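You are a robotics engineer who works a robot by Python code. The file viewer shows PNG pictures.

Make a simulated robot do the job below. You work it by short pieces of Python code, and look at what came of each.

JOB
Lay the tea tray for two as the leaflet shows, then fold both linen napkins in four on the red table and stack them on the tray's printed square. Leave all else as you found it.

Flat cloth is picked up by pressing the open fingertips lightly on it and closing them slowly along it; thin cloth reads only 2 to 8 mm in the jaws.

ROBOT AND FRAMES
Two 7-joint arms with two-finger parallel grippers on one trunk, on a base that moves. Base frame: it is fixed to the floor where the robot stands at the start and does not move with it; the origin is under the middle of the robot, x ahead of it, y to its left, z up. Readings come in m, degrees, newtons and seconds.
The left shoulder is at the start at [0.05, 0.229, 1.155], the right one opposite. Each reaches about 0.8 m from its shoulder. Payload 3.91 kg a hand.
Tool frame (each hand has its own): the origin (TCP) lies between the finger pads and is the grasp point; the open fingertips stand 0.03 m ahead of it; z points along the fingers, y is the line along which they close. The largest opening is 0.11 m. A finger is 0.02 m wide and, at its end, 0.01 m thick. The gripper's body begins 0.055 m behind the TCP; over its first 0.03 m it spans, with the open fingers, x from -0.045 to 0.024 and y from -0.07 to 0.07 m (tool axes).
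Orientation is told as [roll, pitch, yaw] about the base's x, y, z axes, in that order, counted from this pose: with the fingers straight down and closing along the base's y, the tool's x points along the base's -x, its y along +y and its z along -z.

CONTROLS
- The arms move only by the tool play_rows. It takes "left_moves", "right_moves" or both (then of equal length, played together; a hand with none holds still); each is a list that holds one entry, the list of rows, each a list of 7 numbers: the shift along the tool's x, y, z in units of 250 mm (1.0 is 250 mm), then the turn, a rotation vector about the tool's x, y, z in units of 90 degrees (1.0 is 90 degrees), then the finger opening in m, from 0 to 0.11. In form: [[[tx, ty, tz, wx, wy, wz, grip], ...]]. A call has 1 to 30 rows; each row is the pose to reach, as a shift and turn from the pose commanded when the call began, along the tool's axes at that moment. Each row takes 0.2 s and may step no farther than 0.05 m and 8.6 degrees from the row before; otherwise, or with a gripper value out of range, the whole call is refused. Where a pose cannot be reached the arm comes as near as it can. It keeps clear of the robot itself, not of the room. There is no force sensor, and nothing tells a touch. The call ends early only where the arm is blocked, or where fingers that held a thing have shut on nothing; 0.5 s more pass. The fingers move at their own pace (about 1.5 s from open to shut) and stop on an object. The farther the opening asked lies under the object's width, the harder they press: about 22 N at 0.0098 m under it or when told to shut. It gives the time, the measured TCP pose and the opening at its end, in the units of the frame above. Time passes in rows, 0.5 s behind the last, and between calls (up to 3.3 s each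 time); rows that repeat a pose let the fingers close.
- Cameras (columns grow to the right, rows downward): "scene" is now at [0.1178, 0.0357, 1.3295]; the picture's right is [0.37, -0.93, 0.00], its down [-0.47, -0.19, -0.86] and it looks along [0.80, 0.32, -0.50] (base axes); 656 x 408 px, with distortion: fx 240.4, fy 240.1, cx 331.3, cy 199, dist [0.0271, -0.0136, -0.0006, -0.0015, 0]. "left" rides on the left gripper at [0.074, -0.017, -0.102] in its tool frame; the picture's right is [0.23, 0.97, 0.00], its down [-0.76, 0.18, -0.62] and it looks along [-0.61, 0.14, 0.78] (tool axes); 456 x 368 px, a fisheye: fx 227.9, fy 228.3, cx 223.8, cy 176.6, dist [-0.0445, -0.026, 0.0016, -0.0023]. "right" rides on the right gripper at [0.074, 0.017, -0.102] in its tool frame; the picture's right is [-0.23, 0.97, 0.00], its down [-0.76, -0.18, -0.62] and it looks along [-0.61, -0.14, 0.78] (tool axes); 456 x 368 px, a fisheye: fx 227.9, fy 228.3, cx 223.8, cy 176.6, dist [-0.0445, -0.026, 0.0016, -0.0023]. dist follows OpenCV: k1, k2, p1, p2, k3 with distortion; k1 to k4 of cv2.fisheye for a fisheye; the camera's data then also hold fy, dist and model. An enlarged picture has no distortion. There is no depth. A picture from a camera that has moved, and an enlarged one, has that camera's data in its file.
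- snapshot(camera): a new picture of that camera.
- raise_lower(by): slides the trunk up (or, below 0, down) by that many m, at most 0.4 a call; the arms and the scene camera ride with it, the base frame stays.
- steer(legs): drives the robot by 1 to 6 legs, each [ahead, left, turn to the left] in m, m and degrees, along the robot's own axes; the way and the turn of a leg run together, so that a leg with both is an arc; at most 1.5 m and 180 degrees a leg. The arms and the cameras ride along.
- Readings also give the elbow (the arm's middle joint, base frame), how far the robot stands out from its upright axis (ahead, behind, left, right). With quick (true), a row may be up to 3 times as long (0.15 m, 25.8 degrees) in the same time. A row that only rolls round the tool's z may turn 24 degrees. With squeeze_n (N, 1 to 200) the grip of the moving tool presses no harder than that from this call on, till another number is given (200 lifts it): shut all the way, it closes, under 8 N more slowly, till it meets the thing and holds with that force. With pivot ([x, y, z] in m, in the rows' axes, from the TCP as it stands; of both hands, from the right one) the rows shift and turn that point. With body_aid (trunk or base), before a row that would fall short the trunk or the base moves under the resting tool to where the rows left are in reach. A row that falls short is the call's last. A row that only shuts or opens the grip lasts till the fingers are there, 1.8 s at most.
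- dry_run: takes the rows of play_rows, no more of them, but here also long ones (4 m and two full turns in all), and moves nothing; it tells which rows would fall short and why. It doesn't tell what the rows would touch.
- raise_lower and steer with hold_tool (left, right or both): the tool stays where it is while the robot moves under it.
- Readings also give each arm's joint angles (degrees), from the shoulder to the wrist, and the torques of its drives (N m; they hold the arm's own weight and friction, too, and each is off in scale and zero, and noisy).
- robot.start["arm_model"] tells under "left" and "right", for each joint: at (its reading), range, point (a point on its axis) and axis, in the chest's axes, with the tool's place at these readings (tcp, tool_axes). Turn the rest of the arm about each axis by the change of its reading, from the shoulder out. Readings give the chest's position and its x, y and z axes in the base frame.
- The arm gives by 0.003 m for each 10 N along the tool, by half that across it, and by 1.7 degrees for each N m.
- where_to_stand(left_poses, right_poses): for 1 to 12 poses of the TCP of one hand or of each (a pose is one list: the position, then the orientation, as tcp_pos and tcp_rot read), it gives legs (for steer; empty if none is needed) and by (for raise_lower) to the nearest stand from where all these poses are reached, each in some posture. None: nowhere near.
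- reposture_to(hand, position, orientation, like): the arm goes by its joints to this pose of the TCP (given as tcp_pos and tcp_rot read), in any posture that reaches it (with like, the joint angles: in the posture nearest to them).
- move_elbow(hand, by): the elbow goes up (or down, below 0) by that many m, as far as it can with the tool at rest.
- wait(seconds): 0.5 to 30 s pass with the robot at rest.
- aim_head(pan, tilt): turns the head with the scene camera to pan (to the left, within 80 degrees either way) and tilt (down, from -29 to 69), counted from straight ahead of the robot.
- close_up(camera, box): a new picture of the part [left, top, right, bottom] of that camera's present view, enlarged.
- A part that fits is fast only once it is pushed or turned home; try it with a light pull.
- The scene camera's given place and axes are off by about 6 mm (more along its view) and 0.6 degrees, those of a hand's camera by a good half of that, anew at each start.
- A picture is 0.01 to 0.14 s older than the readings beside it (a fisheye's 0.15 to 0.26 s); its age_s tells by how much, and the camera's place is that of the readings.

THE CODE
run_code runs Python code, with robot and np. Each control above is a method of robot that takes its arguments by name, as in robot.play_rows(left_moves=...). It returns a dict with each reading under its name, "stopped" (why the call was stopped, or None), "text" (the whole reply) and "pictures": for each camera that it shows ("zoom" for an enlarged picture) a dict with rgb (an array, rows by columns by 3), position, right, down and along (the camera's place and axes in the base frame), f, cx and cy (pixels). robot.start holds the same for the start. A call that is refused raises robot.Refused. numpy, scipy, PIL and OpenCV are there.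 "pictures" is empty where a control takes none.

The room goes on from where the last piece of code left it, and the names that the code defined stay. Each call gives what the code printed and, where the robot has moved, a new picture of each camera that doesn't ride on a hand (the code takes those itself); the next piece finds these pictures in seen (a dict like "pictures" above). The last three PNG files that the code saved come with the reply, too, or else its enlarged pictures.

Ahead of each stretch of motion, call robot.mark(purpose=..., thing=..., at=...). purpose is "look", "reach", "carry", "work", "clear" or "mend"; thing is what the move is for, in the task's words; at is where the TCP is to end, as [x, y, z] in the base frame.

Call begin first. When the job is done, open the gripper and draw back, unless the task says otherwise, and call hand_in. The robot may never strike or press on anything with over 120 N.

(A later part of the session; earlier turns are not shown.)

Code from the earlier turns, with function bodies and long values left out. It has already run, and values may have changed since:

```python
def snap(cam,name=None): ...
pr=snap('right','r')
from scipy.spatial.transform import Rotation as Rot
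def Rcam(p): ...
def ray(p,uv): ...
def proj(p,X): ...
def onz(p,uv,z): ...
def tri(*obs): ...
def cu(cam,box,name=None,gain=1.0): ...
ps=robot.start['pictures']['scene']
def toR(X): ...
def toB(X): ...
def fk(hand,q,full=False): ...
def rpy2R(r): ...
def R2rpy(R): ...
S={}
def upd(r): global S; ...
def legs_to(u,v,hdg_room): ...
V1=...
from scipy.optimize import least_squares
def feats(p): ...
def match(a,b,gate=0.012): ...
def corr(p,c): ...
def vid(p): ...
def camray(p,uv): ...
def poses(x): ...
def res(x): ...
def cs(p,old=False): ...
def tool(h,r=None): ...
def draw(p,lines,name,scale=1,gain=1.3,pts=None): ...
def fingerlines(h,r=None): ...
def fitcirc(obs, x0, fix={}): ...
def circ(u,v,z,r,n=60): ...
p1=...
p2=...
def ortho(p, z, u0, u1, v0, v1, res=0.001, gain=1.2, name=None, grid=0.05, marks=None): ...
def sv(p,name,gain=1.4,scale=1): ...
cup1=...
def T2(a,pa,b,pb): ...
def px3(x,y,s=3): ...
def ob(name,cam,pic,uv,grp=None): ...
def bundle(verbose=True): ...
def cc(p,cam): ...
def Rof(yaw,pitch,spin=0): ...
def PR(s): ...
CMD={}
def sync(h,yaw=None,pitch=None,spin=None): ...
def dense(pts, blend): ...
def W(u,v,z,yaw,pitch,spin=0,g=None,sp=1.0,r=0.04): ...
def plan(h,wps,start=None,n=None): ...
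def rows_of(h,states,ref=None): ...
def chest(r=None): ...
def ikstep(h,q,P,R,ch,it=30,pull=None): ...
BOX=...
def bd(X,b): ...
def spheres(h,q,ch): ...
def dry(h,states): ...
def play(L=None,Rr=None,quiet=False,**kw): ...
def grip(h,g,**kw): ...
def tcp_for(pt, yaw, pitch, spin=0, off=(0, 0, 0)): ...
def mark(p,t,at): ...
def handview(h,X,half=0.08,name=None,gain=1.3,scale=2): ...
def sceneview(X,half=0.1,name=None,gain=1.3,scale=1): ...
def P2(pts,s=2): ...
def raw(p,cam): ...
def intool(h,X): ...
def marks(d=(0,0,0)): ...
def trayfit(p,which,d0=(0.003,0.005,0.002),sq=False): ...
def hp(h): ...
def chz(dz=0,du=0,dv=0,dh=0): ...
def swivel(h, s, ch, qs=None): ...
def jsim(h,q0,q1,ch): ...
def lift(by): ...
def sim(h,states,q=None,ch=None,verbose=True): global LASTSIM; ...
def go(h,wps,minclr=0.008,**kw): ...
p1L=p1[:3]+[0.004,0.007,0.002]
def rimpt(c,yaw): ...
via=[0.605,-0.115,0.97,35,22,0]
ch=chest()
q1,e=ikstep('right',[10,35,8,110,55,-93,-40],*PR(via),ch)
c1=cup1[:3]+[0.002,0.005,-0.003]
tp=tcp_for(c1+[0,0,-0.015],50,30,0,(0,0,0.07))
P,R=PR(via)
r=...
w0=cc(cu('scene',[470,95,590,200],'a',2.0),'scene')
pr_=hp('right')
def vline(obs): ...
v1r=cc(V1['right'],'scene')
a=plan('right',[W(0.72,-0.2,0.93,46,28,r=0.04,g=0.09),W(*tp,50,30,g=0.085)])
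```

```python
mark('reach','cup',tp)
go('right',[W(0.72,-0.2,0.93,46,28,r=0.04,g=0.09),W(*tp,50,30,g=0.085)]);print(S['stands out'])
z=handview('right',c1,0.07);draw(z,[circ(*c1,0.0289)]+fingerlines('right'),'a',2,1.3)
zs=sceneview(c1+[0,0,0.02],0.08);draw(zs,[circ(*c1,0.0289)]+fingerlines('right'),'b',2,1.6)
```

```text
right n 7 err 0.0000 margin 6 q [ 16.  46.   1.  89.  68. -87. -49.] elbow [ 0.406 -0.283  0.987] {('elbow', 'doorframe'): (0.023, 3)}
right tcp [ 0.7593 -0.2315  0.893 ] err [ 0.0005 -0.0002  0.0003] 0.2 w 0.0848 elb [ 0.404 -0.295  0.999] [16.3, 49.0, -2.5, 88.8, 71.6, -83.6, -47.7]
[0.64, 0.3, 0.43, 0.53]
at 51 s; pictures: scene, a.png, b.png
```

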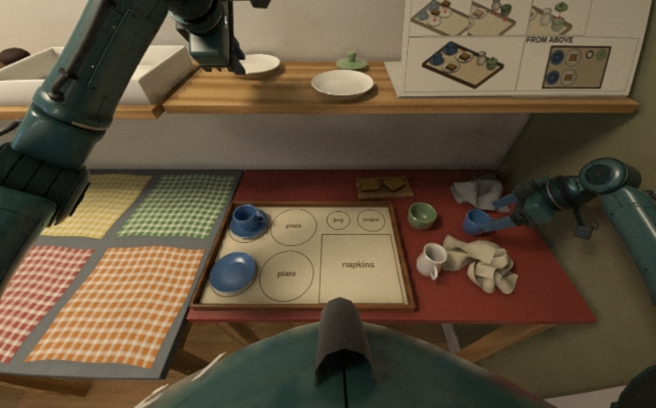

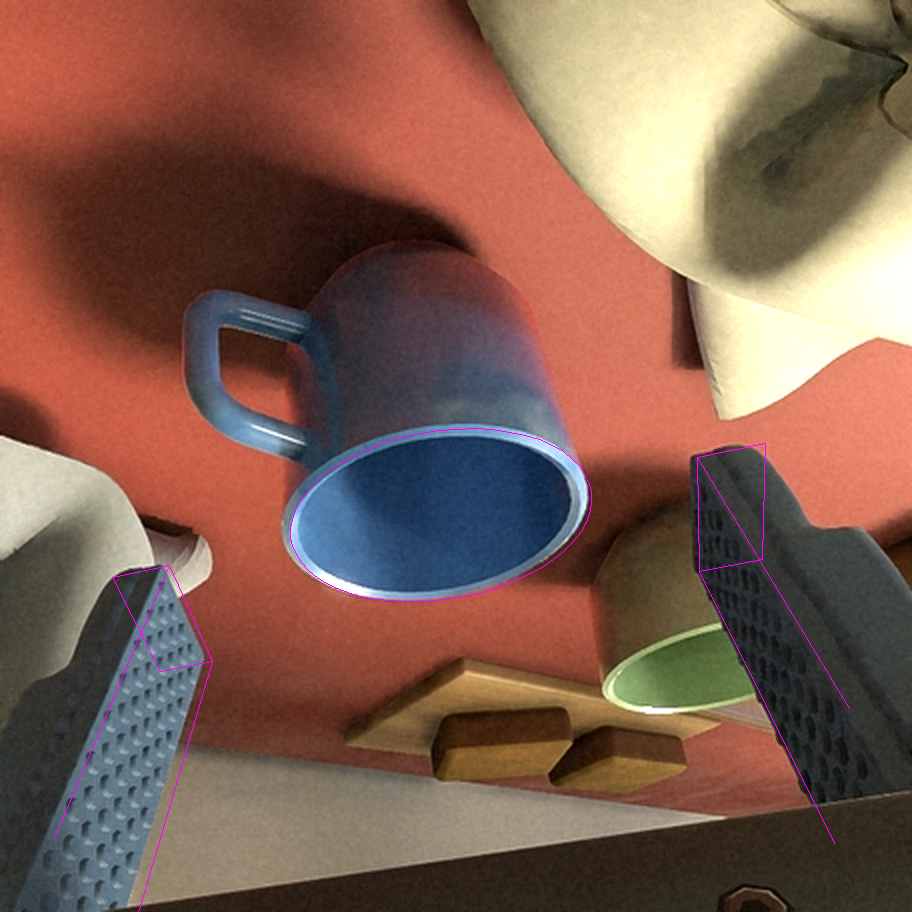

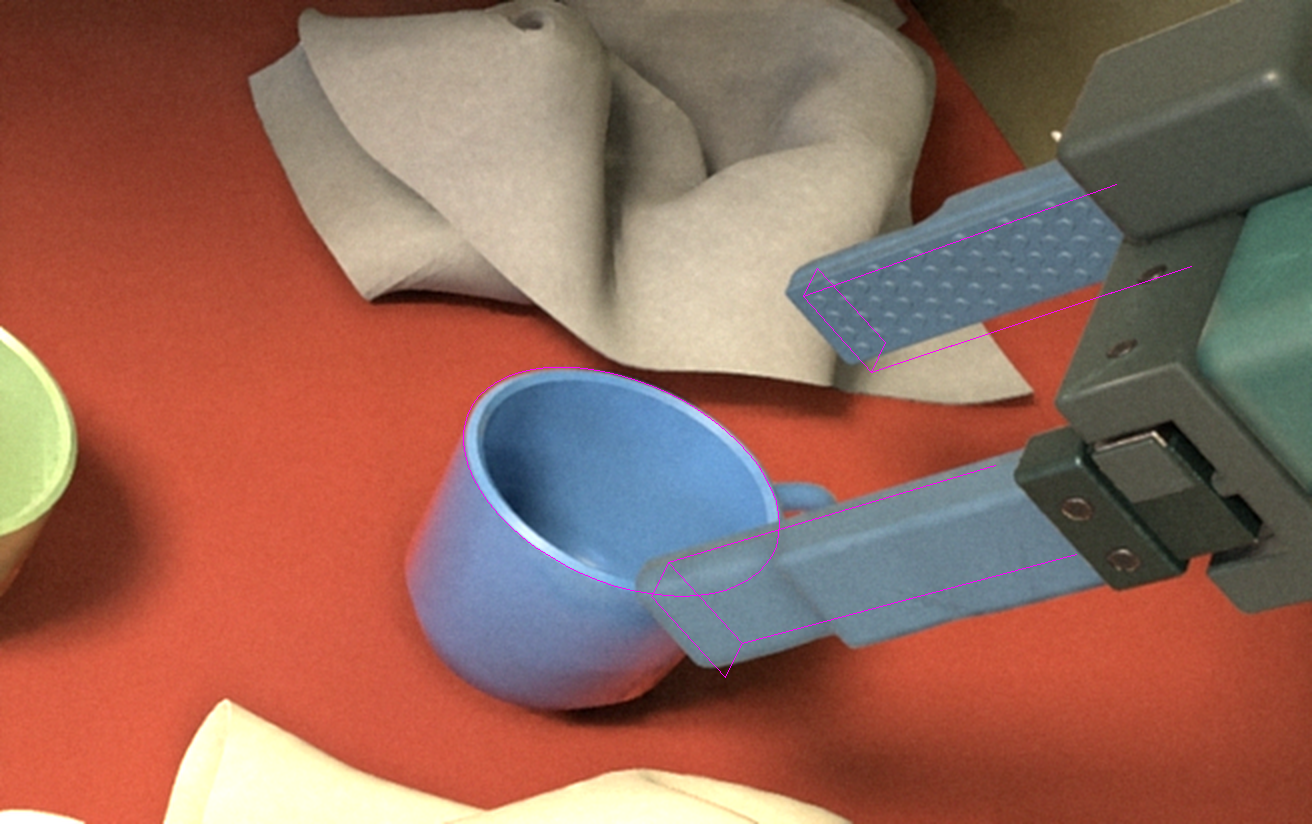

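```python
f,e=fitcirc([(z,P2([(283,530),(460,425),(588,492),(400,599),(340,454),(550,440),(320,585),(540,563)]))],[*c1,0.0289],{3:0.0289});print(f,e,f[:3]-cup1[:3])
hd=toR(onz(z,px3(210,405,2),f[2]-0.0115));hang=np.degrees(np.arctan2(hd[0]-f[0],-(hd[1]-f[1])));print('handle',hd,hang)
cC=f[:3].copy();ax=cC+[0,0,-0.015]
tg=tcp_for(ax,50,30,0,(0,0,0.017));t1=tcp_for(ax,50,30,0,(0,0,0.055))
mark('reach','cup',tg)
go('right',[W(*t1,50,30,sp=0.5,r=0.01),W(*tg,50,30,sp=0.35)])
r=grip('right',0.04);assert 0.052<r['right_gripper_width']<0.061
offC=intool('right',cC);offC[1]=0;print(offC,S['stands out'])
yw=50-hang
tgt=np.array([0.651,0.402,0.858]);t=tcp_for(tgt+[0,0,0.035],yw,30,0,offC)
wp=[W(tg[0]-0.005,tg[1]+0.01,tg[2]+0.07,50,30,sp=0.5,r=0.03),W(0.71,-0.10,0.95,50,30,r=0.06),W(0.655,0.30,0.93,yw,30,r=0.06),W(*t,yw,30,sp=0.7)]
sim('right',plan('right',wp))
```

```text
[ 0.7801 -0.2073  0.848   0.0289] 0.3 [ 0.0008  0.0023 -0.002 ]
handle [ 0.7844 -0.2518  0.8365] 5.4922477706695885
right n 4 err 0.0000 margin 33 q [ 18.  44.  -7.  84.  67. -79. -50.] elbow [ 0.415 -0.276  0.982] {('elbow', 'doorframe'): (0.023, 0)}
right tcp [ 0.7753 -0.2135  0.8481] err [0.0006 0.0003 0.0003] 0.1 w 0.0848 elb [ 0.415 -0.276  0.983] [18.0, 44.3, -7.1, 83.5, 67.5, -78.7, -49.9]
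right tcp [ 0.7752 -0.214   0.8478] err [ 0.0006 -0.0002  0.    ] 0.1 w 0.057 elb [ 0.415 -0.276  0.983] [18.0, 44.3, -7.0, 83.4, 67.5, -78.7, -50.0]
[-0.0073  0.      0.004 ] [0.64, 0.3, 0.43, 0.51]
right n 19 err 0.0000 margin 3 q [ 34. -20. -64.  83.  10. -87.  27.] elbow [0.492 0.059 0.957] {('elbow', 'doorframe'): (0.025, 3)}
at 53 s; pictures: scene
```

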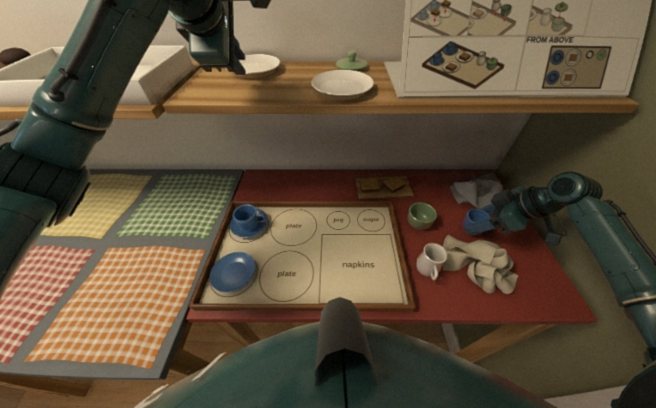

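```python
r=dry('right',plan('right',wp));assert r['every row is in reach'] is not False
mark('carry','cup',t)
go('right',wp)
z=handview('right',tgt+[0,0,-0.01],0.08);draw(z,[circ(0.651,0.402,0.820,0.0498)],'a',2,1.3)
zs=sceneview(tgt,0.08,'b',1.4,1)
```

```text
every row is in reach
right n 19 err 0.0000 margin 3 q [ 34. -20. -64.  83.  10. -87.  27.] elbow [0.492 0.059 0.957] {('elbow', 'doorframe'): (0.025, 3)}
right tcp [0.6453 0.3966 0.8921] err [ 0.0002  0.0004 -0.0007] 0.3 w 0.057 elb [0.5   0.056 0.961] [35.6, -18.8, -66.1, 82.8, 11.9, -86.0, 29.0]
at 58 s; pictures: scene, a.png, b.png
```

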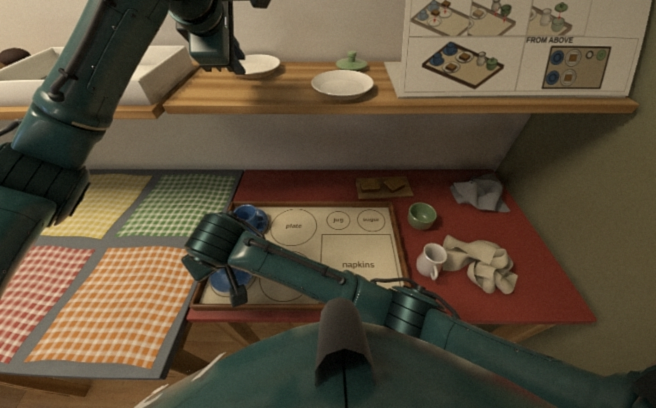

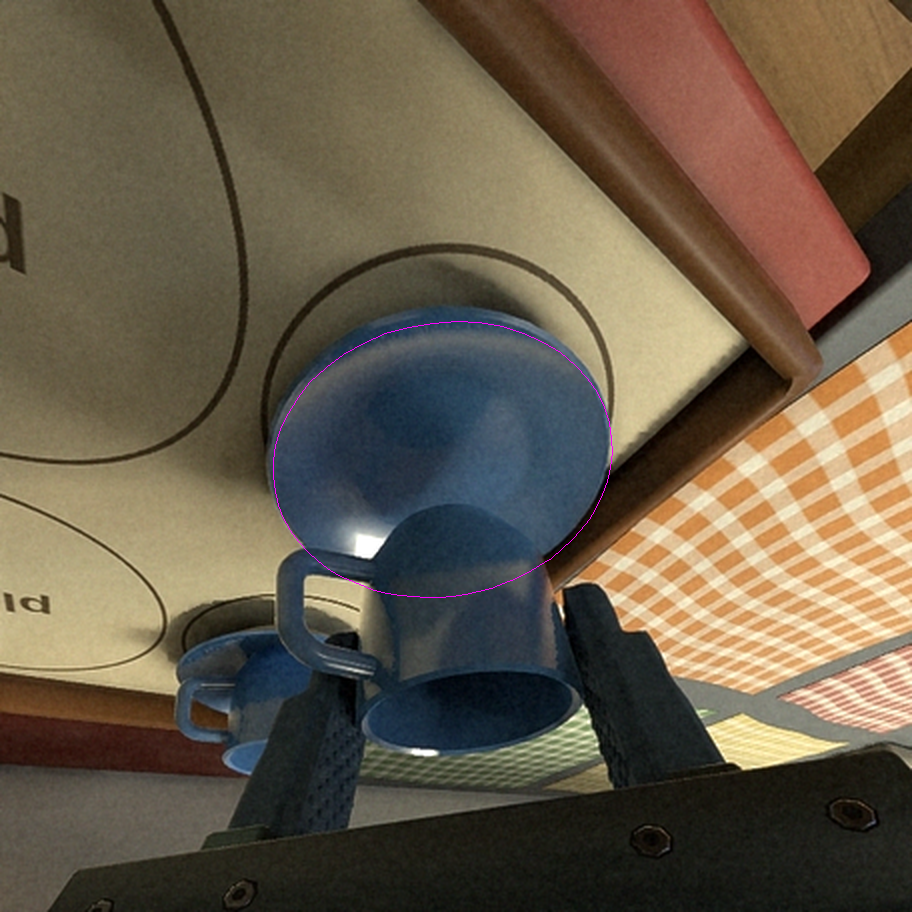

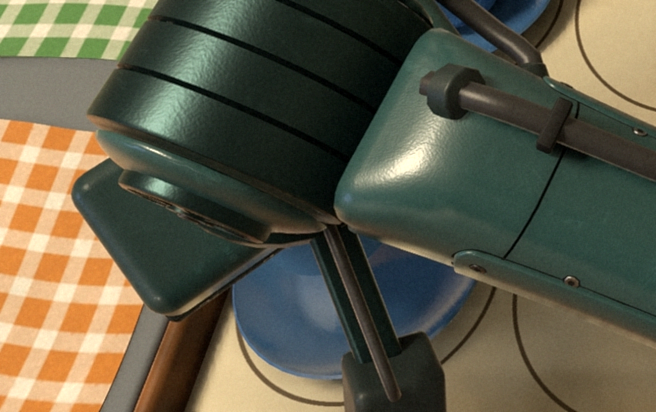

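```python
f,e=fitcirc([(z,P2([(267,462),(455,307),(611,440),(320,358),(560,341),(300,545),(585,520)]))],[0.651,0.402,0.82,0.0498],{3:0.0498});print(f,e)
d,sc=trayfit(hp('right'),['cupN','plN','plF'],(0.0,0.0,-0.003));print(d,sc)
zf_=0.806+d[2]
f,e=fitcirc([(z,P2([(267,462),(455,307),(611,440),(320,358),(560,341),(300,545),(585,520)]))],[0.651,0.402,0.82,0.0498],{3:0.0498,2:zf_+0.0175});print(f,e)
tgt=np.array([f[0],f[1],zf_+0.005+0.0527]);t=tcp_for(tgt,yw,30,0,offC);print(t)
assert abs(zf_-0.803)<0.005 and e<1
mark('carry','cup',t)
go('right',[W(t[0],t[1],t[2]+0.012,yw,30,sp=0.4,r=0.005),W(*t,yw,30,sp=0.15)])
grip('right',0.078)
p2R=p2[:3]+[0.001,0.003,-0.002]
tp2=tcp_for(rimpt(p2R,10),10,45,90,(0,0.002,0.065));print(tp2)
tb=tcp_for(tgt,yw,30,0,offC+[0,0,0.06])
wp=[W(*tb,yw,30,sp=0.5,r=0.02),W(0.64,0.24,0.97,35,42,15,g=0.07,r=0.06),W(0.69,0.14,1.2,15,58,70,g=0.025,r=0.06),W(*tp2,10,45,90,g=0.016)]
sim('right',plan('right',wp))
```

```text
[0.6492 0.3998 0.8203 0.0498] 0.33
[ 0.001   0.0037 -0.0038] 0.101
[0.6494 0.4    0.8197 0.0498] 0.37
[0.6435 0.3942 0.8597]
right n 4 err 0.0001 margin 5 q [ 33. -17. -68.  81.  11. -81.  29.] elbow [0.492 0.048 0.951] {}
right tcp [0.6438 0.3941 0.8597] err [ 0.0003 -0.0001  0.    ] 0.3 w 0.057 elb [0.491 0.049 0.951] [33.2, -17.2, -67.6, 80.6, 10.5, -81.3, 29.1]
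right tcp [0.6434 0.3938 0.8584] err [-0.     -0.0004 -0.0013] 0.2 w 0.078 elb [0.491 0.048 0.95 ] [33.1, -17.2, -67.6, 80.5, 10.5, -81.1, 29.1]
[0.7729 0.1313 1.1983]
right n 16 err 0.0000 margin 1 q [  83.   18.  -54.  109.   48. -108.  -31.] elbow [ 0.626 -0.141  1.164] {}
at 60 s; pictures: scene
```

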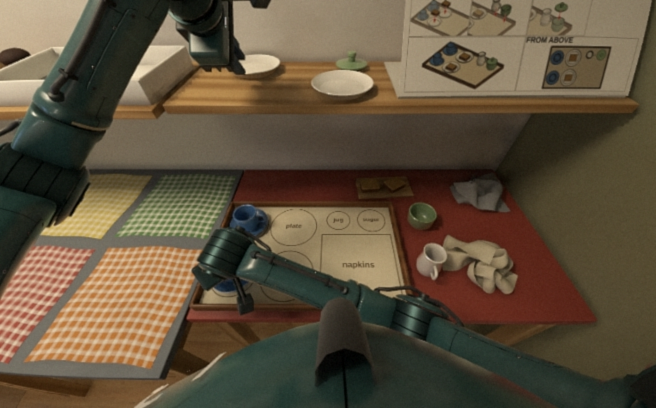

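```python
wp=[W(*tb,yw,30,sp=0.5,r=0.02),W(0.68,0.25,0.97,38,45,15,g=0.07,r=0.06),W(0.715,0.16,1.2,20,58,70,g=0.025,r=0.06),W(*tp2,10,45,90,g=0.016)]
a=plan('right',wp);sim('right',a);r=dry('right',a)
assert 'every row is in reach' in r['text']
mark('clear','cup',tp2)
go('right',wp)
zs=sceneview([0.72,0.39,0.82],0.14,'b')
zR=handview('right',p2R,0.09);draw(zR,[circ(*p2R,0.06)]+fingerlines('right'),'c',2,1.0)
zL=handview('left',p1L+[-0.02,0,0],0.075);draw(zL,[circ(*p1L,0.06)]+fingerlines('left'),'a',2,1.0)
```

```text
right n 16 err 0.0000 margin 5 q [  80.   16.  -51.  109.   44. -110.  -33.] elbow [ 0.627 -0.13   1.15 ] {}
every row is in reach
right n 16 err 0.0000 margin 5 q [  80.   16.  -51.  109.   44. -110.  -33.] elbow [ 0.627 -0.13   1.15 ] {}
right tcp [0.7729 0.1321 1.1983] err [-0.      0.0009 -0.    ] 0.2 w 0.016 elb [ 0.623 -0.156  1.192] [88.1, 21.1, -60.7, 109.6, 52.8, -102.9, -26.3]
at 63 s; pictures: scene, b.png, c.png, a.png
```

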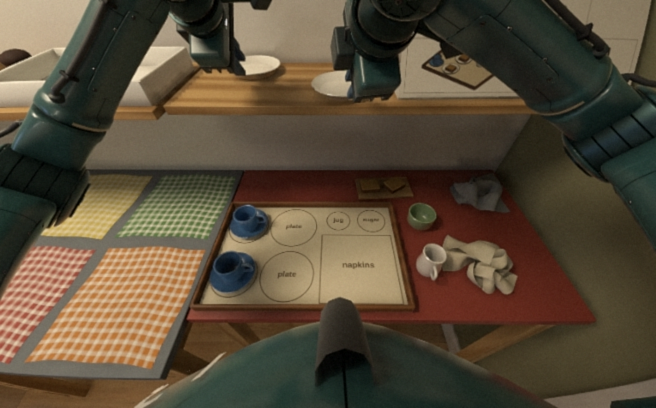

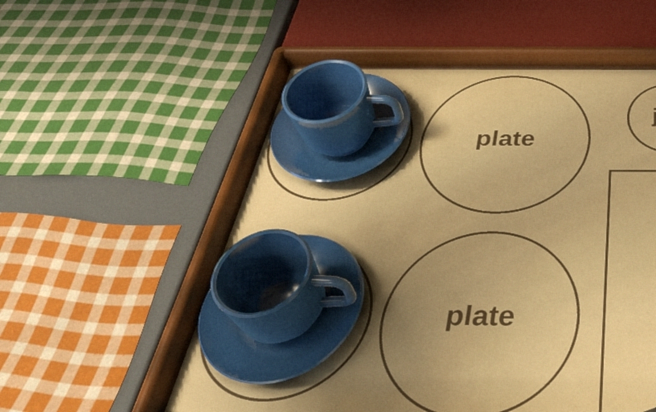

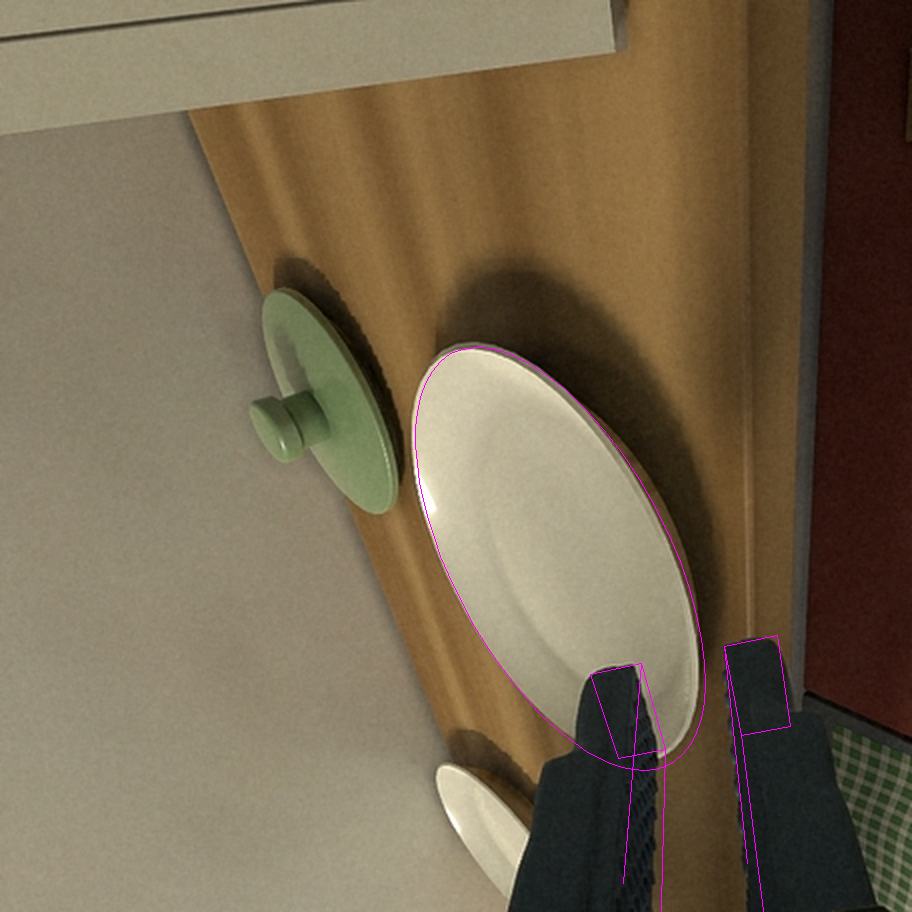

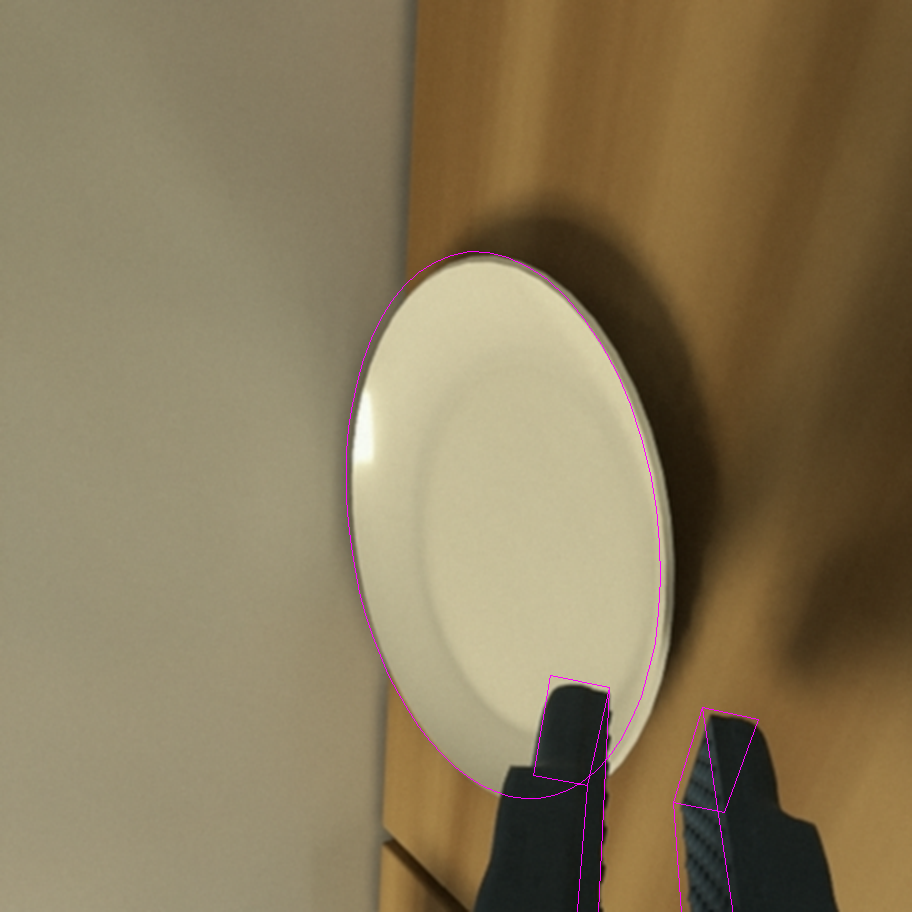

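```python
fL,e=fitcirc([(zL,P2([(478,255),(349,480),(674,570),(385,330),(600,335),(390,680),(645,725),(470,782),(650,440)]))],[*p1L,0.06],{3:0.06});print(fL,e,fL[:3]-p1[:3])
fR,e=fitcirc([(zR,P2([(470,342),(412,440),(701,672),(560,383),(650,510),(460,606),(540,712),(680,745)]))],[*p2R,0.06],{3:0.06});print(fR,e,fR[:3]-p2[:3])
def platelines(c,yaw):
    a=np.radians(yaw);d=np.array([-np.cos(a),-np.sin(a),0]);c=np.array(c[:3])
    return [circ(*c,0.06),circ(c[0],c[1],c[2]-0.016,0.0446),circ(c[0],c[1],c[2]-0.0125,0.044)]
draw(zL,platelines(fL,0),'a',2,1.0);draw(zR,platelines(fR,10),'c',2,1.0)
```

```text
[0.9789 0.3494 1.1562 0.06  ] 0.39 [-0.0004  0.0072  0.0033]
[0.8769 0.1484 1.1519 0.06  ] 0.39 [ 0.003   0.0021 -0.002 ]
at 63 s; pictures: a.png, c.png
```

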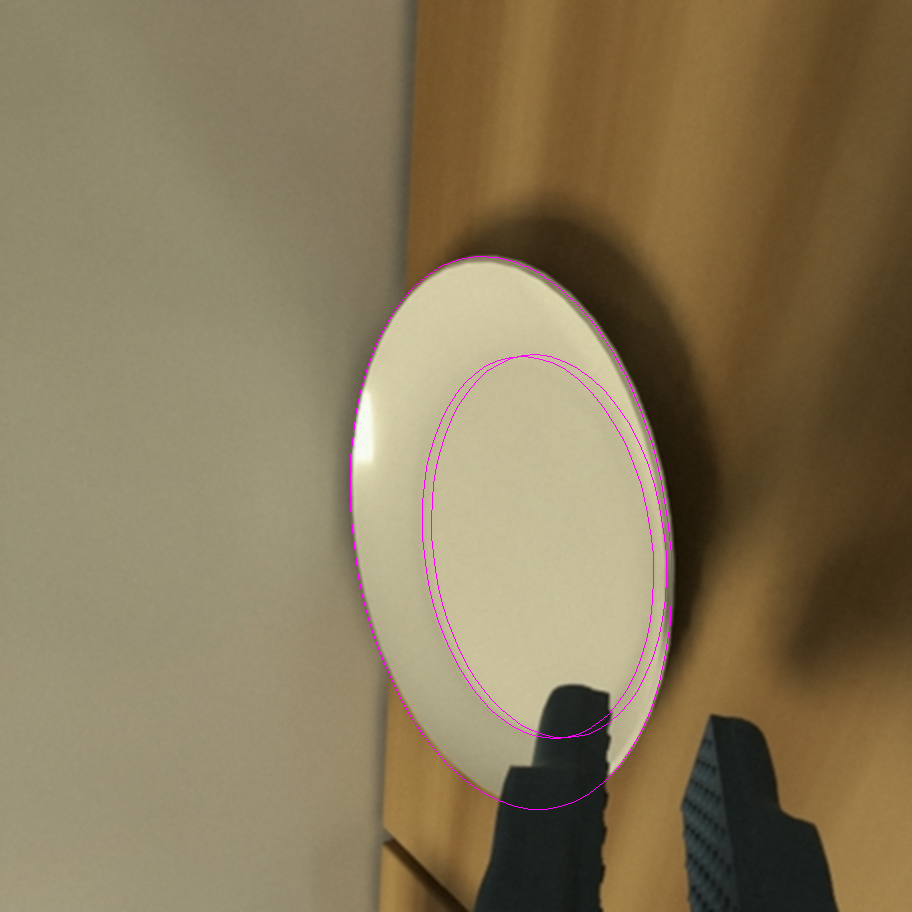

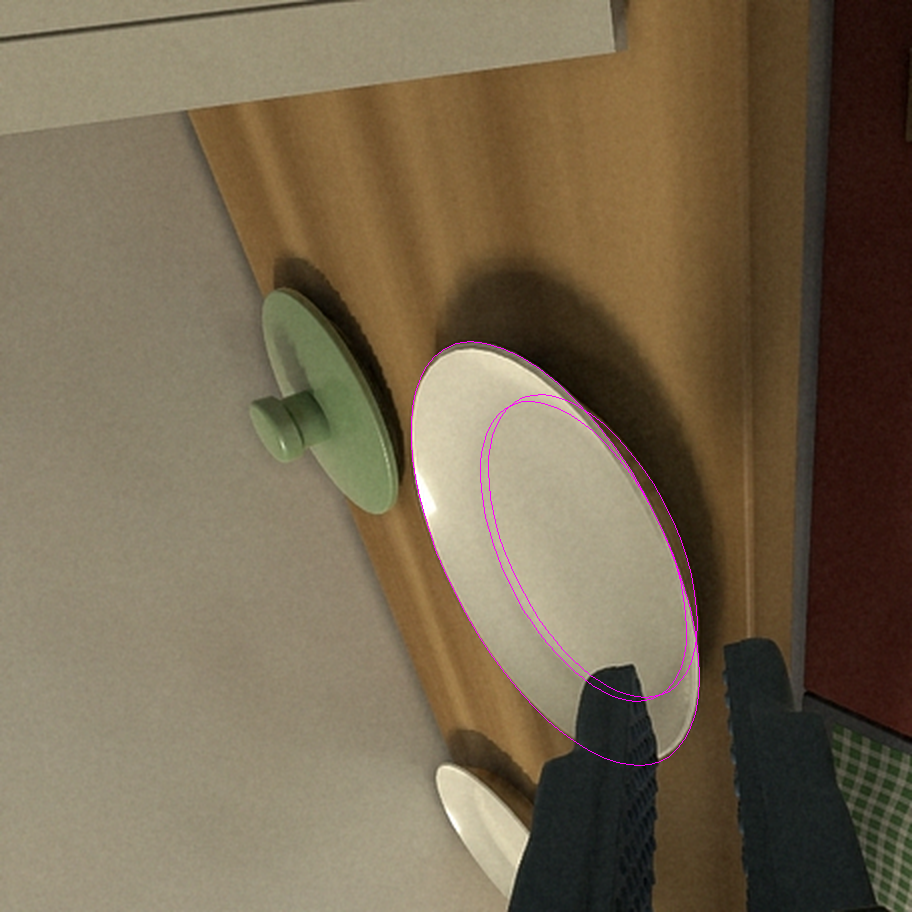

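```python
def rimo(c,yaw): return np.array(c[:3])+np.array([-np.cos(np.radians(yaw)),-np.sin(np.radians(yaw)),0])*0.06
tg=tcp_for(rimo(fL,0),0,44,90,(0,0.0045,0.0195));t1=tcp_for(rimo(fL,0),0,44,90,(0,0.003,0.04))
mark('reach','plate',tg)
go('left',[W(*t1,0,44,90,sp=0.4,r=0.005),W(*tg,0,44,90,sp=0.2)],minclr=0.0)
zL=handview('left',rimo(fL,0)+[0.03,0,0],0.07);draw(zL,platelines(fL,0),'a',2,1.0)
zs=sceneview(rimo(fL,0),0.04,'b',1.4,1)
```

```text
left n 4 err 0.0000 margin 17 q [ 76.  26. -45.  87.  40. -94. 127.] elbow [0.602 0.522 1.136] {}
left tcp [0.9062 0.3494 1.1757] err [-0.0024  0.0001  0.0024] 0.1 w 0.0163 elb [0.602 0.521 1.135] [75.7, 26.1, -44.6, 87.2, 39.7, -94.1, 127.3]
at 64 s; pictures: scene, a.png, b.png
```

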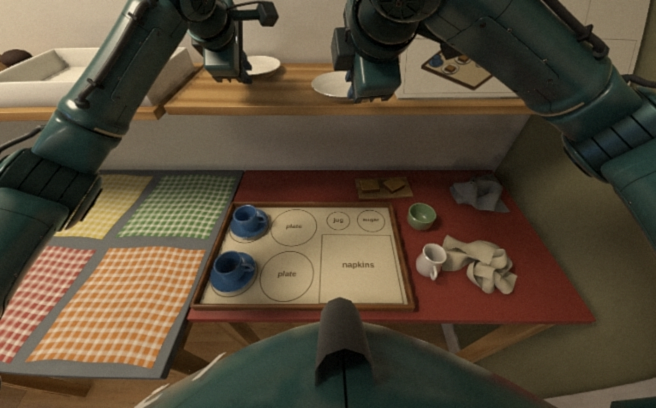

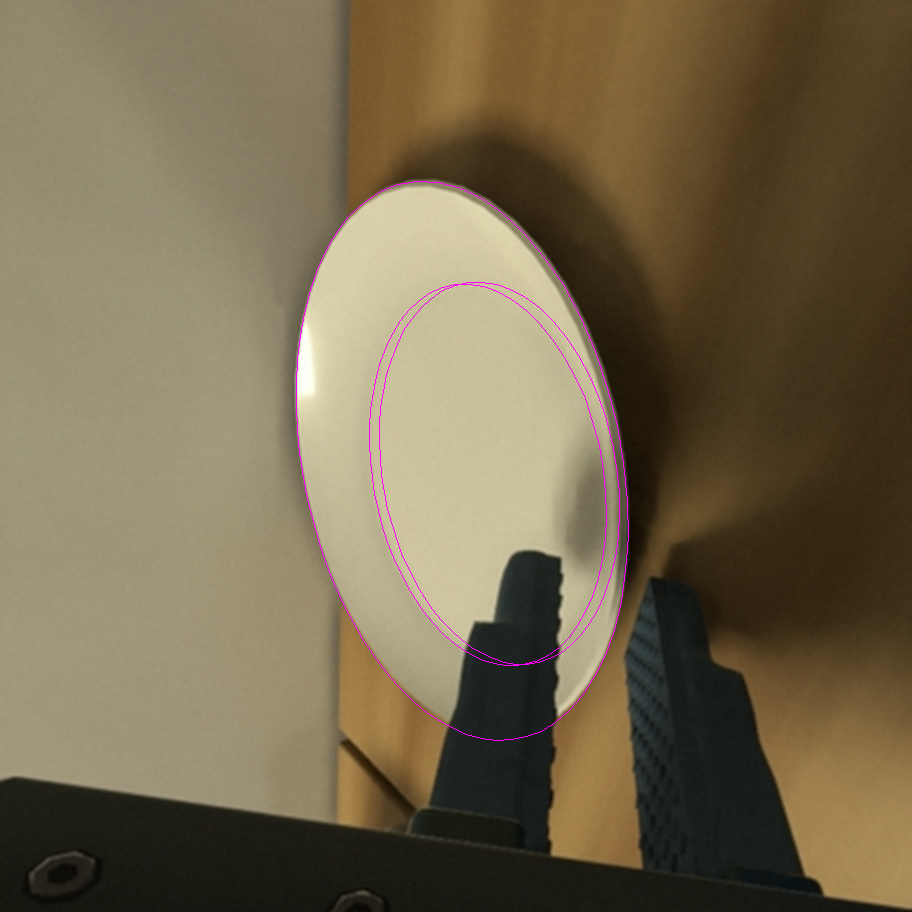

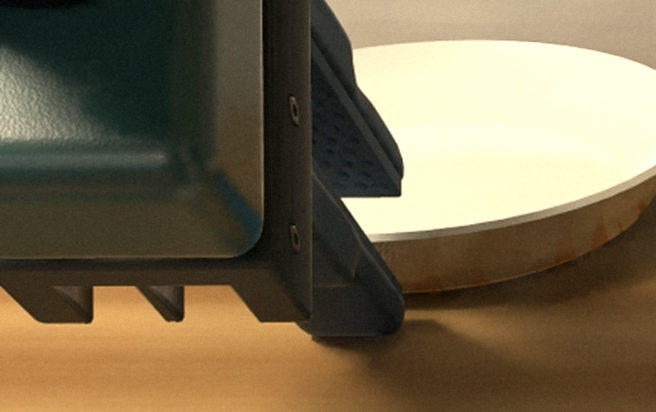

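```python
print(intool('left',rimo(fL,0)))
tg=tcp_for(rimo(fL,0),0,44,90,(0,0.0075,0.0195))
go('left',[W(*tg,0,44,90,sp=0.2)],minclr=0.0)
print(intool('left',rimo(fL,0)))
r=grip('left',0.0)
assert r['left_gripper_width']>0.0008
s=CMD['left'];mark('carry','plate',[0.73,0.28,0.86])
go('left',[W(s[0]-0.004,s[1],s[2]+0.02,0,44,90,sp=0.3,r=0.01),W(s[0]-0.03,s[1],s[2]+0.03,0,44,90,sp=0.4)])
cH=fL[:3]+[-0.028,0,0.033]
zL=handview('left',cH+[-0.02,0,0],0.075);draw(zL,platelines(cH,0),'a',2,1.0)
zs=sceneview(cH,0.06,'b',1.4,1)
```

```text
[0.0001 0.0045 0.0229]
left n 1 err 0.0000 margin 21 q [ 76.  26. -45.  86.  40. -94. 127.] elbow [0.602 0.519 1.137] {}
left tcp [0.9104 0.3492 1.1757] err [-0.0003 -0.0001  0.0003] 0.0 w 0.0163 elb [0.604 0.52  1.137] [76.1, 25.8, -44.6, 86.2, 39.7, -93.9, 126.9]
[-0.0001  0.0075  0.02  ]
left tcp [0.9117 0.3495 1.1746] err [ 0.0009  0.0001 -0.0008] 0.2 w 0.0025 elb [0.604 0.52  1.137] [76.1, 25.7, -44.6, 85.9, 39.7, -93.8, 126.8]
left n 4 err 0.0001 margin 15 q [  78.   27.  -43.   92.   42. -100.  129.] elbow [0.603 0.526 1.148] {}
left tcp [0.8819 0.3498 1.205 ] err [ 0.0011  0.0004 -0.0004] 0.2 w 0.0025 elb [0.603 0.524 1.147] [77.9, 26.7, -42.4, 91.6, 41.7, -100.4, 128.4]
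at 68 s; pictures: scene, a.png, b.png
```

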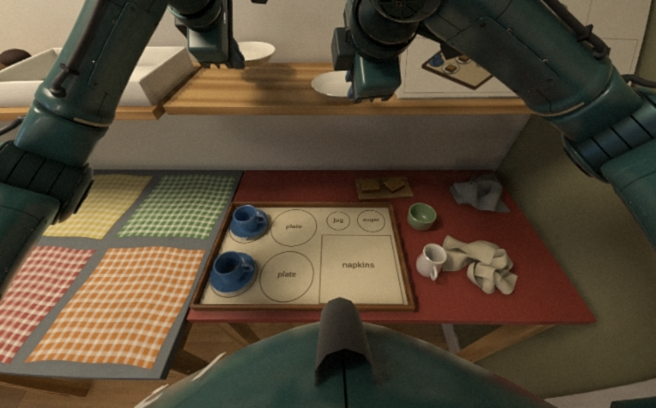

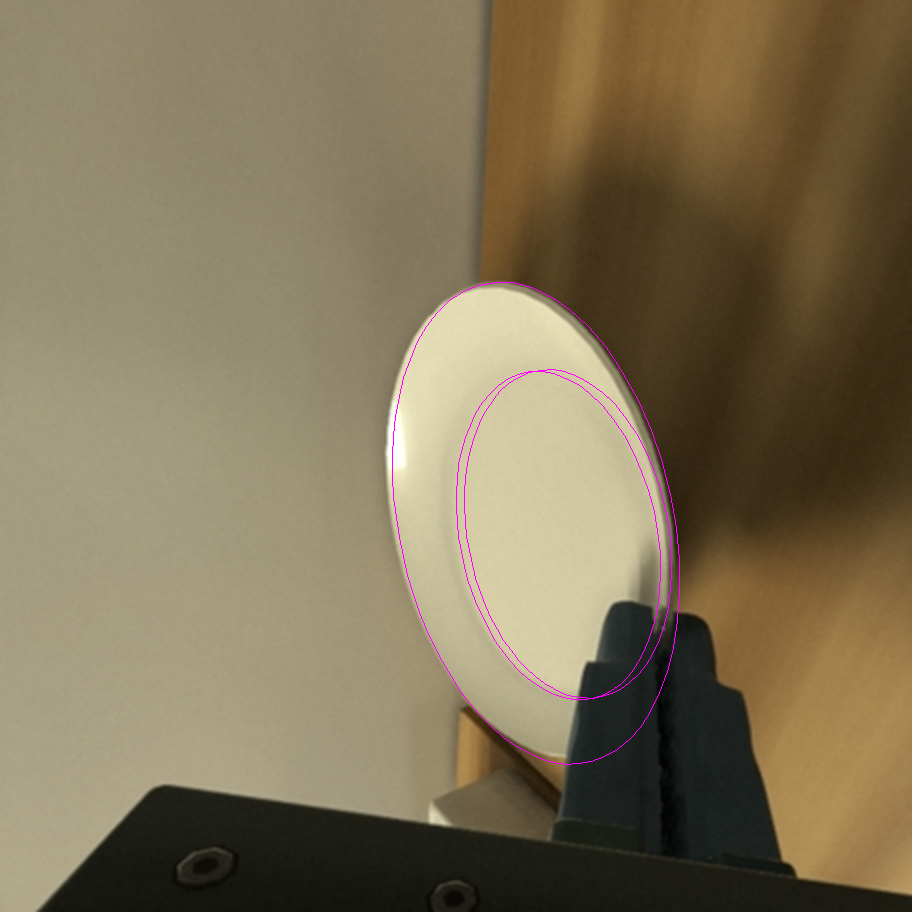

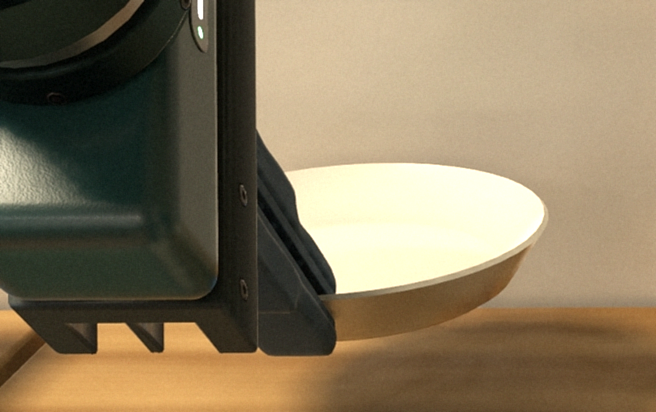

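```python
def fitdisc(obs,c0,r):
    def pts3(x,n=720):
        a=np.linspace(0,2*np.pi,n+1);L=np.c_[r*np.cos(a),r*np.sin(a),0*a];return toB(Rot.from_rotvec([x[3],x[4],0]).apply(L)+x[:3])
    def f(x):
        c=pts3(x);o=[]
        for p,pts in obs:
            uv=proj(p,c)
            for q in pts:
                dd=np.linalg.norm(uv-q,axis=1);i=dd[:-1].argmin();t=uv[i+1]-uv[i];n=np.array([t[1],-t[0]])/np.linalg.norm(t)
                o.append(n@(np.array(q)-uv[i])/p['f']*np.linalg.norm(c[i]-p['position'])*1000)
        return np.r_[o,x[3:]*3]
    s=least_squares(f,np.r_[c0[:3],0,0],x_scale=[.001]*3+[.02]*2);return s.x[:3],np.degrees(s.x[3:]),round(float(np.sqrt(np.mean(s.fun**2))),2)
c,tl,e=fitdisc([(zL,P2([(495,282),(386,450),(415,335),(580,333),(640,435),(672,560),(410,590),(470,710),(550,760)]))],cH,0.06);print(c,tl,e,intool('left',c));offP=intool('left',c)
tgt=np.array([0.791,0.277,0.805+0.0165]);t=tcp_for(tgt+[0,0,0.03],0,44,90,offP);print(t)
wp=[W(0.64,0.37,1.20,0,44,90,sp=0.8,r=0.04),W(0.64,0.35,1.0,0,44,90,sp=0.8,r=0.06),W(0.70,0.28,0.92,0,44,90,sp=0.8,r=0.04),W(*t,0,44,90,sp=0.6)]
a=plan('left',wp);sim('left',a);r=dry('left',a)
```

```text
[0.9525 0.35   1.19  ] [-0.5669 -0.0697] 0.42 [-0.0003 -0.0406  0.0597]
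[0.7203 0.2767 0.8663]
left n 19 err 0.0405 margin 0 q [ 47.  37. -82. 119.   8. -82. 172.] elbow [0.514 0.568 1.016] {}
left hand would fall short: row 9, 10, 11, 12, 13, 14, 15, 16, 17 (row 9: joint 4 at its end (1 is at the shoulder); short by 0.037 m and 0.0 degrees; another posture of the arm reaches the last pose; with body_aid the robot looks for a place from which the rows are in reach)
at 68 s; pictures: scene
```

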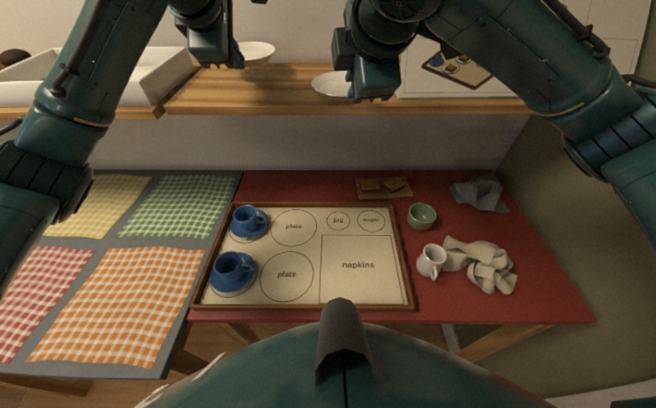

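```python
for ye,v_,yy in[(0,0.43,-40),(-5,0.40,-55)]:
    t=tcp_for(tgt+[0,0,0.03],ye,44,90,offP)
    wp=[W(0.70,v_,1.205,yy*0.8,44,90,sp=0.8,r=0.04),W(0.67,v_,1.12,yy,44,90,sp=0.8,r=0.04),W(0.675,v_-0.02,1.0,yy*0.8,44,90,sp=0.8,r=0.05),W(0.715,0.285,0.92,ye,44,90,sp=0.8,r=0.04),W(*t,ye,44,90,sp=0.6)]
    a=plan('left',wp);sim('left',a);r=dry('left',a)
    pc=np.array([toR(PR(s)[0]+PR(s)[1]@offP) for s in a]);print(min(np.hypot(np.maximum(0,0.805-(pc[:,0]+0.06)),np.maximum(0,np.maximum(pc[:,2]-0.017-1.137,1.108-pc[:,2])))))
```

```text
left n 19 err 0.0001 margin 6 q [ 12.  20. -41. 119.  -8. -82. 135.] elbow [0.399 0.488 0.905] {}
every row is in reach
0.0038053688281634024
left n 22 err 0.0001 margin 8 q [ 10.  22. -39. 120.  -3. -78. 130.] elbow [0.391 0.499 0.907] {}
every row is in reach
0.012296953246126452
at 68 s; pictures: scene
```

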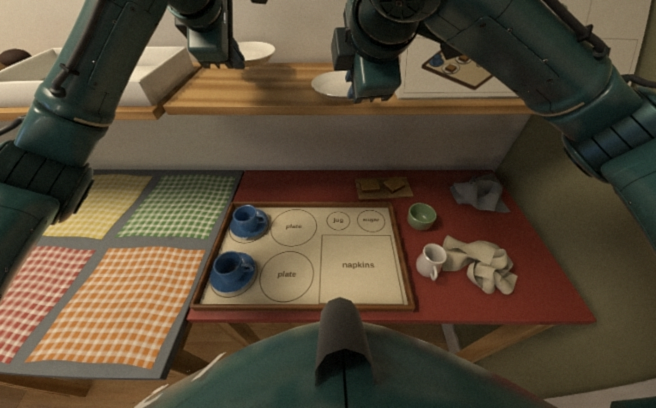

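```python
BOX['ltable']=([0.45,0.48,0.75],[1.05,1.5,0.80])
ye=0;t=tcp_for(tgt+[0,0,0.03],ye,44,90,offP)
wp=[W(0.76,0.39,1.215,-15,44,90,sp=0.8,r=0.04),W(0.66,0.44,1.205,-45,44,90,sp=0.8,r=0.035),W(0.66,0.42,1.03,-42,44,90,sp=0.8,r=0.05),W(0.715,0.285,0.92,ye,44,90,sp=0.8,r=0.04),W(*t,ye,44,90,sp=0.6)]
a=plan('left',wp);r=dry('left',a)
def plateclr(a,off): 
    pc=np.array([toR(PR(s)[0]+PR(s)[1]@off) for s in a]);return min(np.hypot(np.maximum(0,0.805-(pc[:,0]+0.06)),np.maximum(0,np.maximum(pc[:,2]-0.017-1.137,1.108-pc[:,2]))))
print(plateclr(a,offP));assert plateclr(a,offP)>0.02 and 'every row is in reach' in r['text']
mark('carry','plate',t)
go('left',wp)
cH=toR(tool('left')[0]+tool('left')[1]@offP)
zL=handview('left',cH+[-0.02,0,0],0.09);draw(zL,platelines(cH,0)[:1]+marks((0.003,0.004,-0.001)),'a',2,1.0)
zs=sceneview(cH,0.1,'b',1.4,1)
print(trayfit(hp('left'),['plF','plN','jug'],(0.003,0.004,-0.001),sq=True))
```

```text
every row is in reach
0.034007347927642484
left n 22 err 0.0001 margin 5 q [  9.  17. -38. 119.  -9. -82. 132.] elbow [0.388 0.475 0.898] {}
left tcp [0.7203 0.2772 0.8656] err [-0.      0.0004 -0.0007] 0.4 w 0.0025 elb [0.4   0.49  0.904] [12.1, 19.9, -41.5, 118.7, -7.3, -82.5, 135.4]
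(array([ 0.0029,  0.0075, -0.0008]), np.float64(0.059))
at 72 s; pictures: scene, a.png, b.png
```

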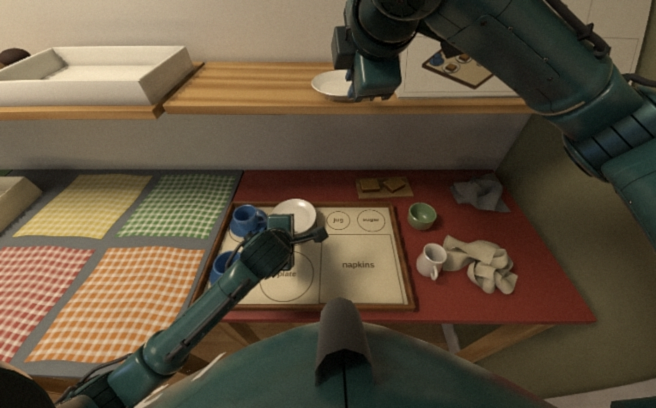

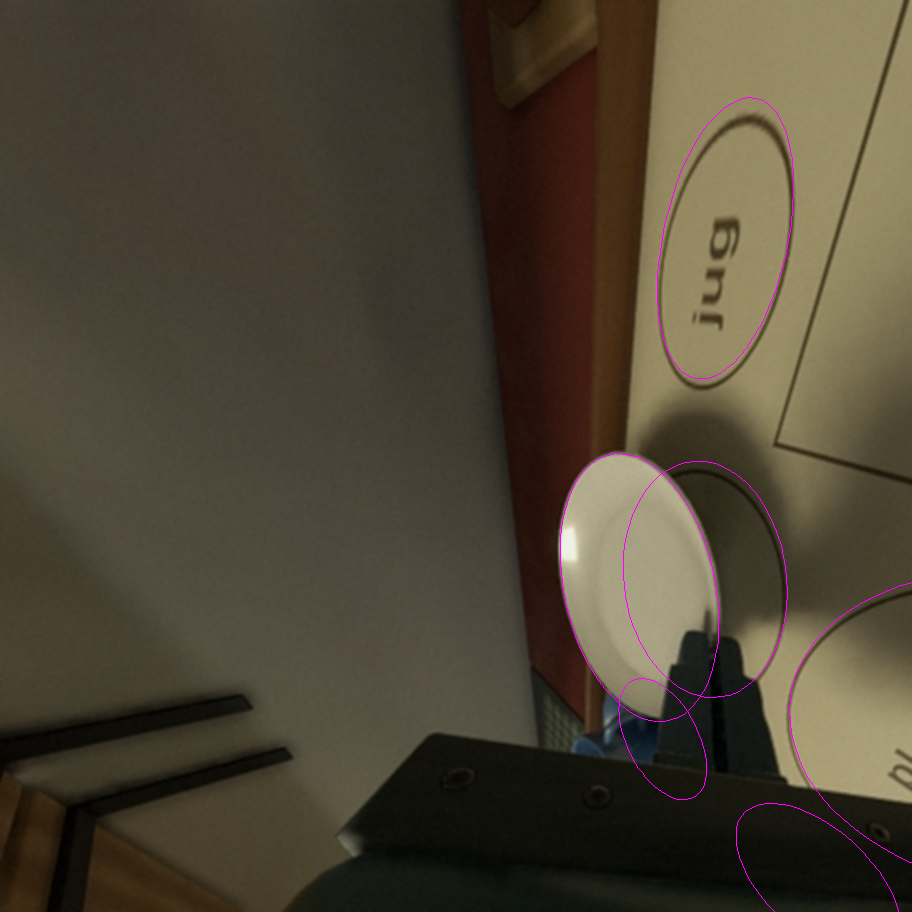

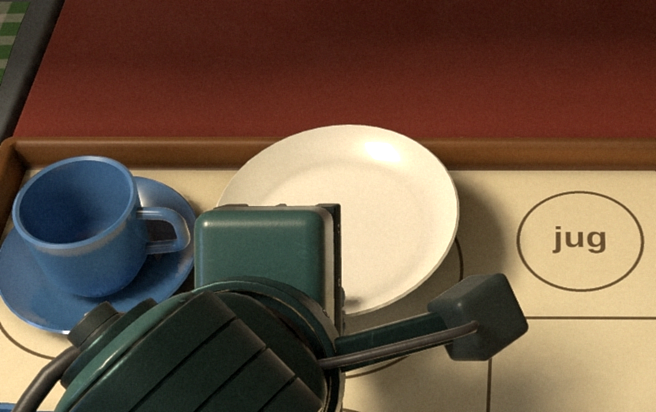

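```python
tgt=np.array([0.7908,0.279,0.8052+0.0165+0.0015]);t=tcp_for(tgt,0,43,90,offP)
mark('carry','plate',t)
go('left',[W(t[0],t[1],t[2]+0.012,0,43.5,90,sp=0.4,r=0.005),W(*t,0,43,90,sp=0.15)],minclr=0.0)
s=CMD['left'].copy();s[:3]=tcp_for(s[:3],0,43,90,(0,0.002,0));s[6]=0.013
play(L=[s,s])
zs=sceneview(tgt,0.08,'b',1.4,1)
zL=handview('left',tgt+[-0.02,0,0],0.075);draw(zL,platelines(tgt,0)[:1],'a',2,1.0)
```

```text
left n 4 err 0.0000 margin 26 q [ 11.  20. -42. 115.  -8. -78. 137.] elbow [0.392 0.492 0.903] {}
left tcp [0.7198 0.2792 0.8393] err [-0.0006  0.0005  0.0001] 0.2 w 0.0025 elb [0.39  0.491 0.902] [10.1, 20.2, -41.6, 115.4, -8.3, -78.1, 136.1]
left tcp [0.7218 0.2791 0.8412] err [-0.      0.0003  0.0006] 0.2 w 0.0132 elb [0.392 0.49  0.902] [10.4, 20.0, -41.5, 115.3, -8.2, -78.3, 136.0]
at 74 s; pictures: scene, b.png, a.png
```

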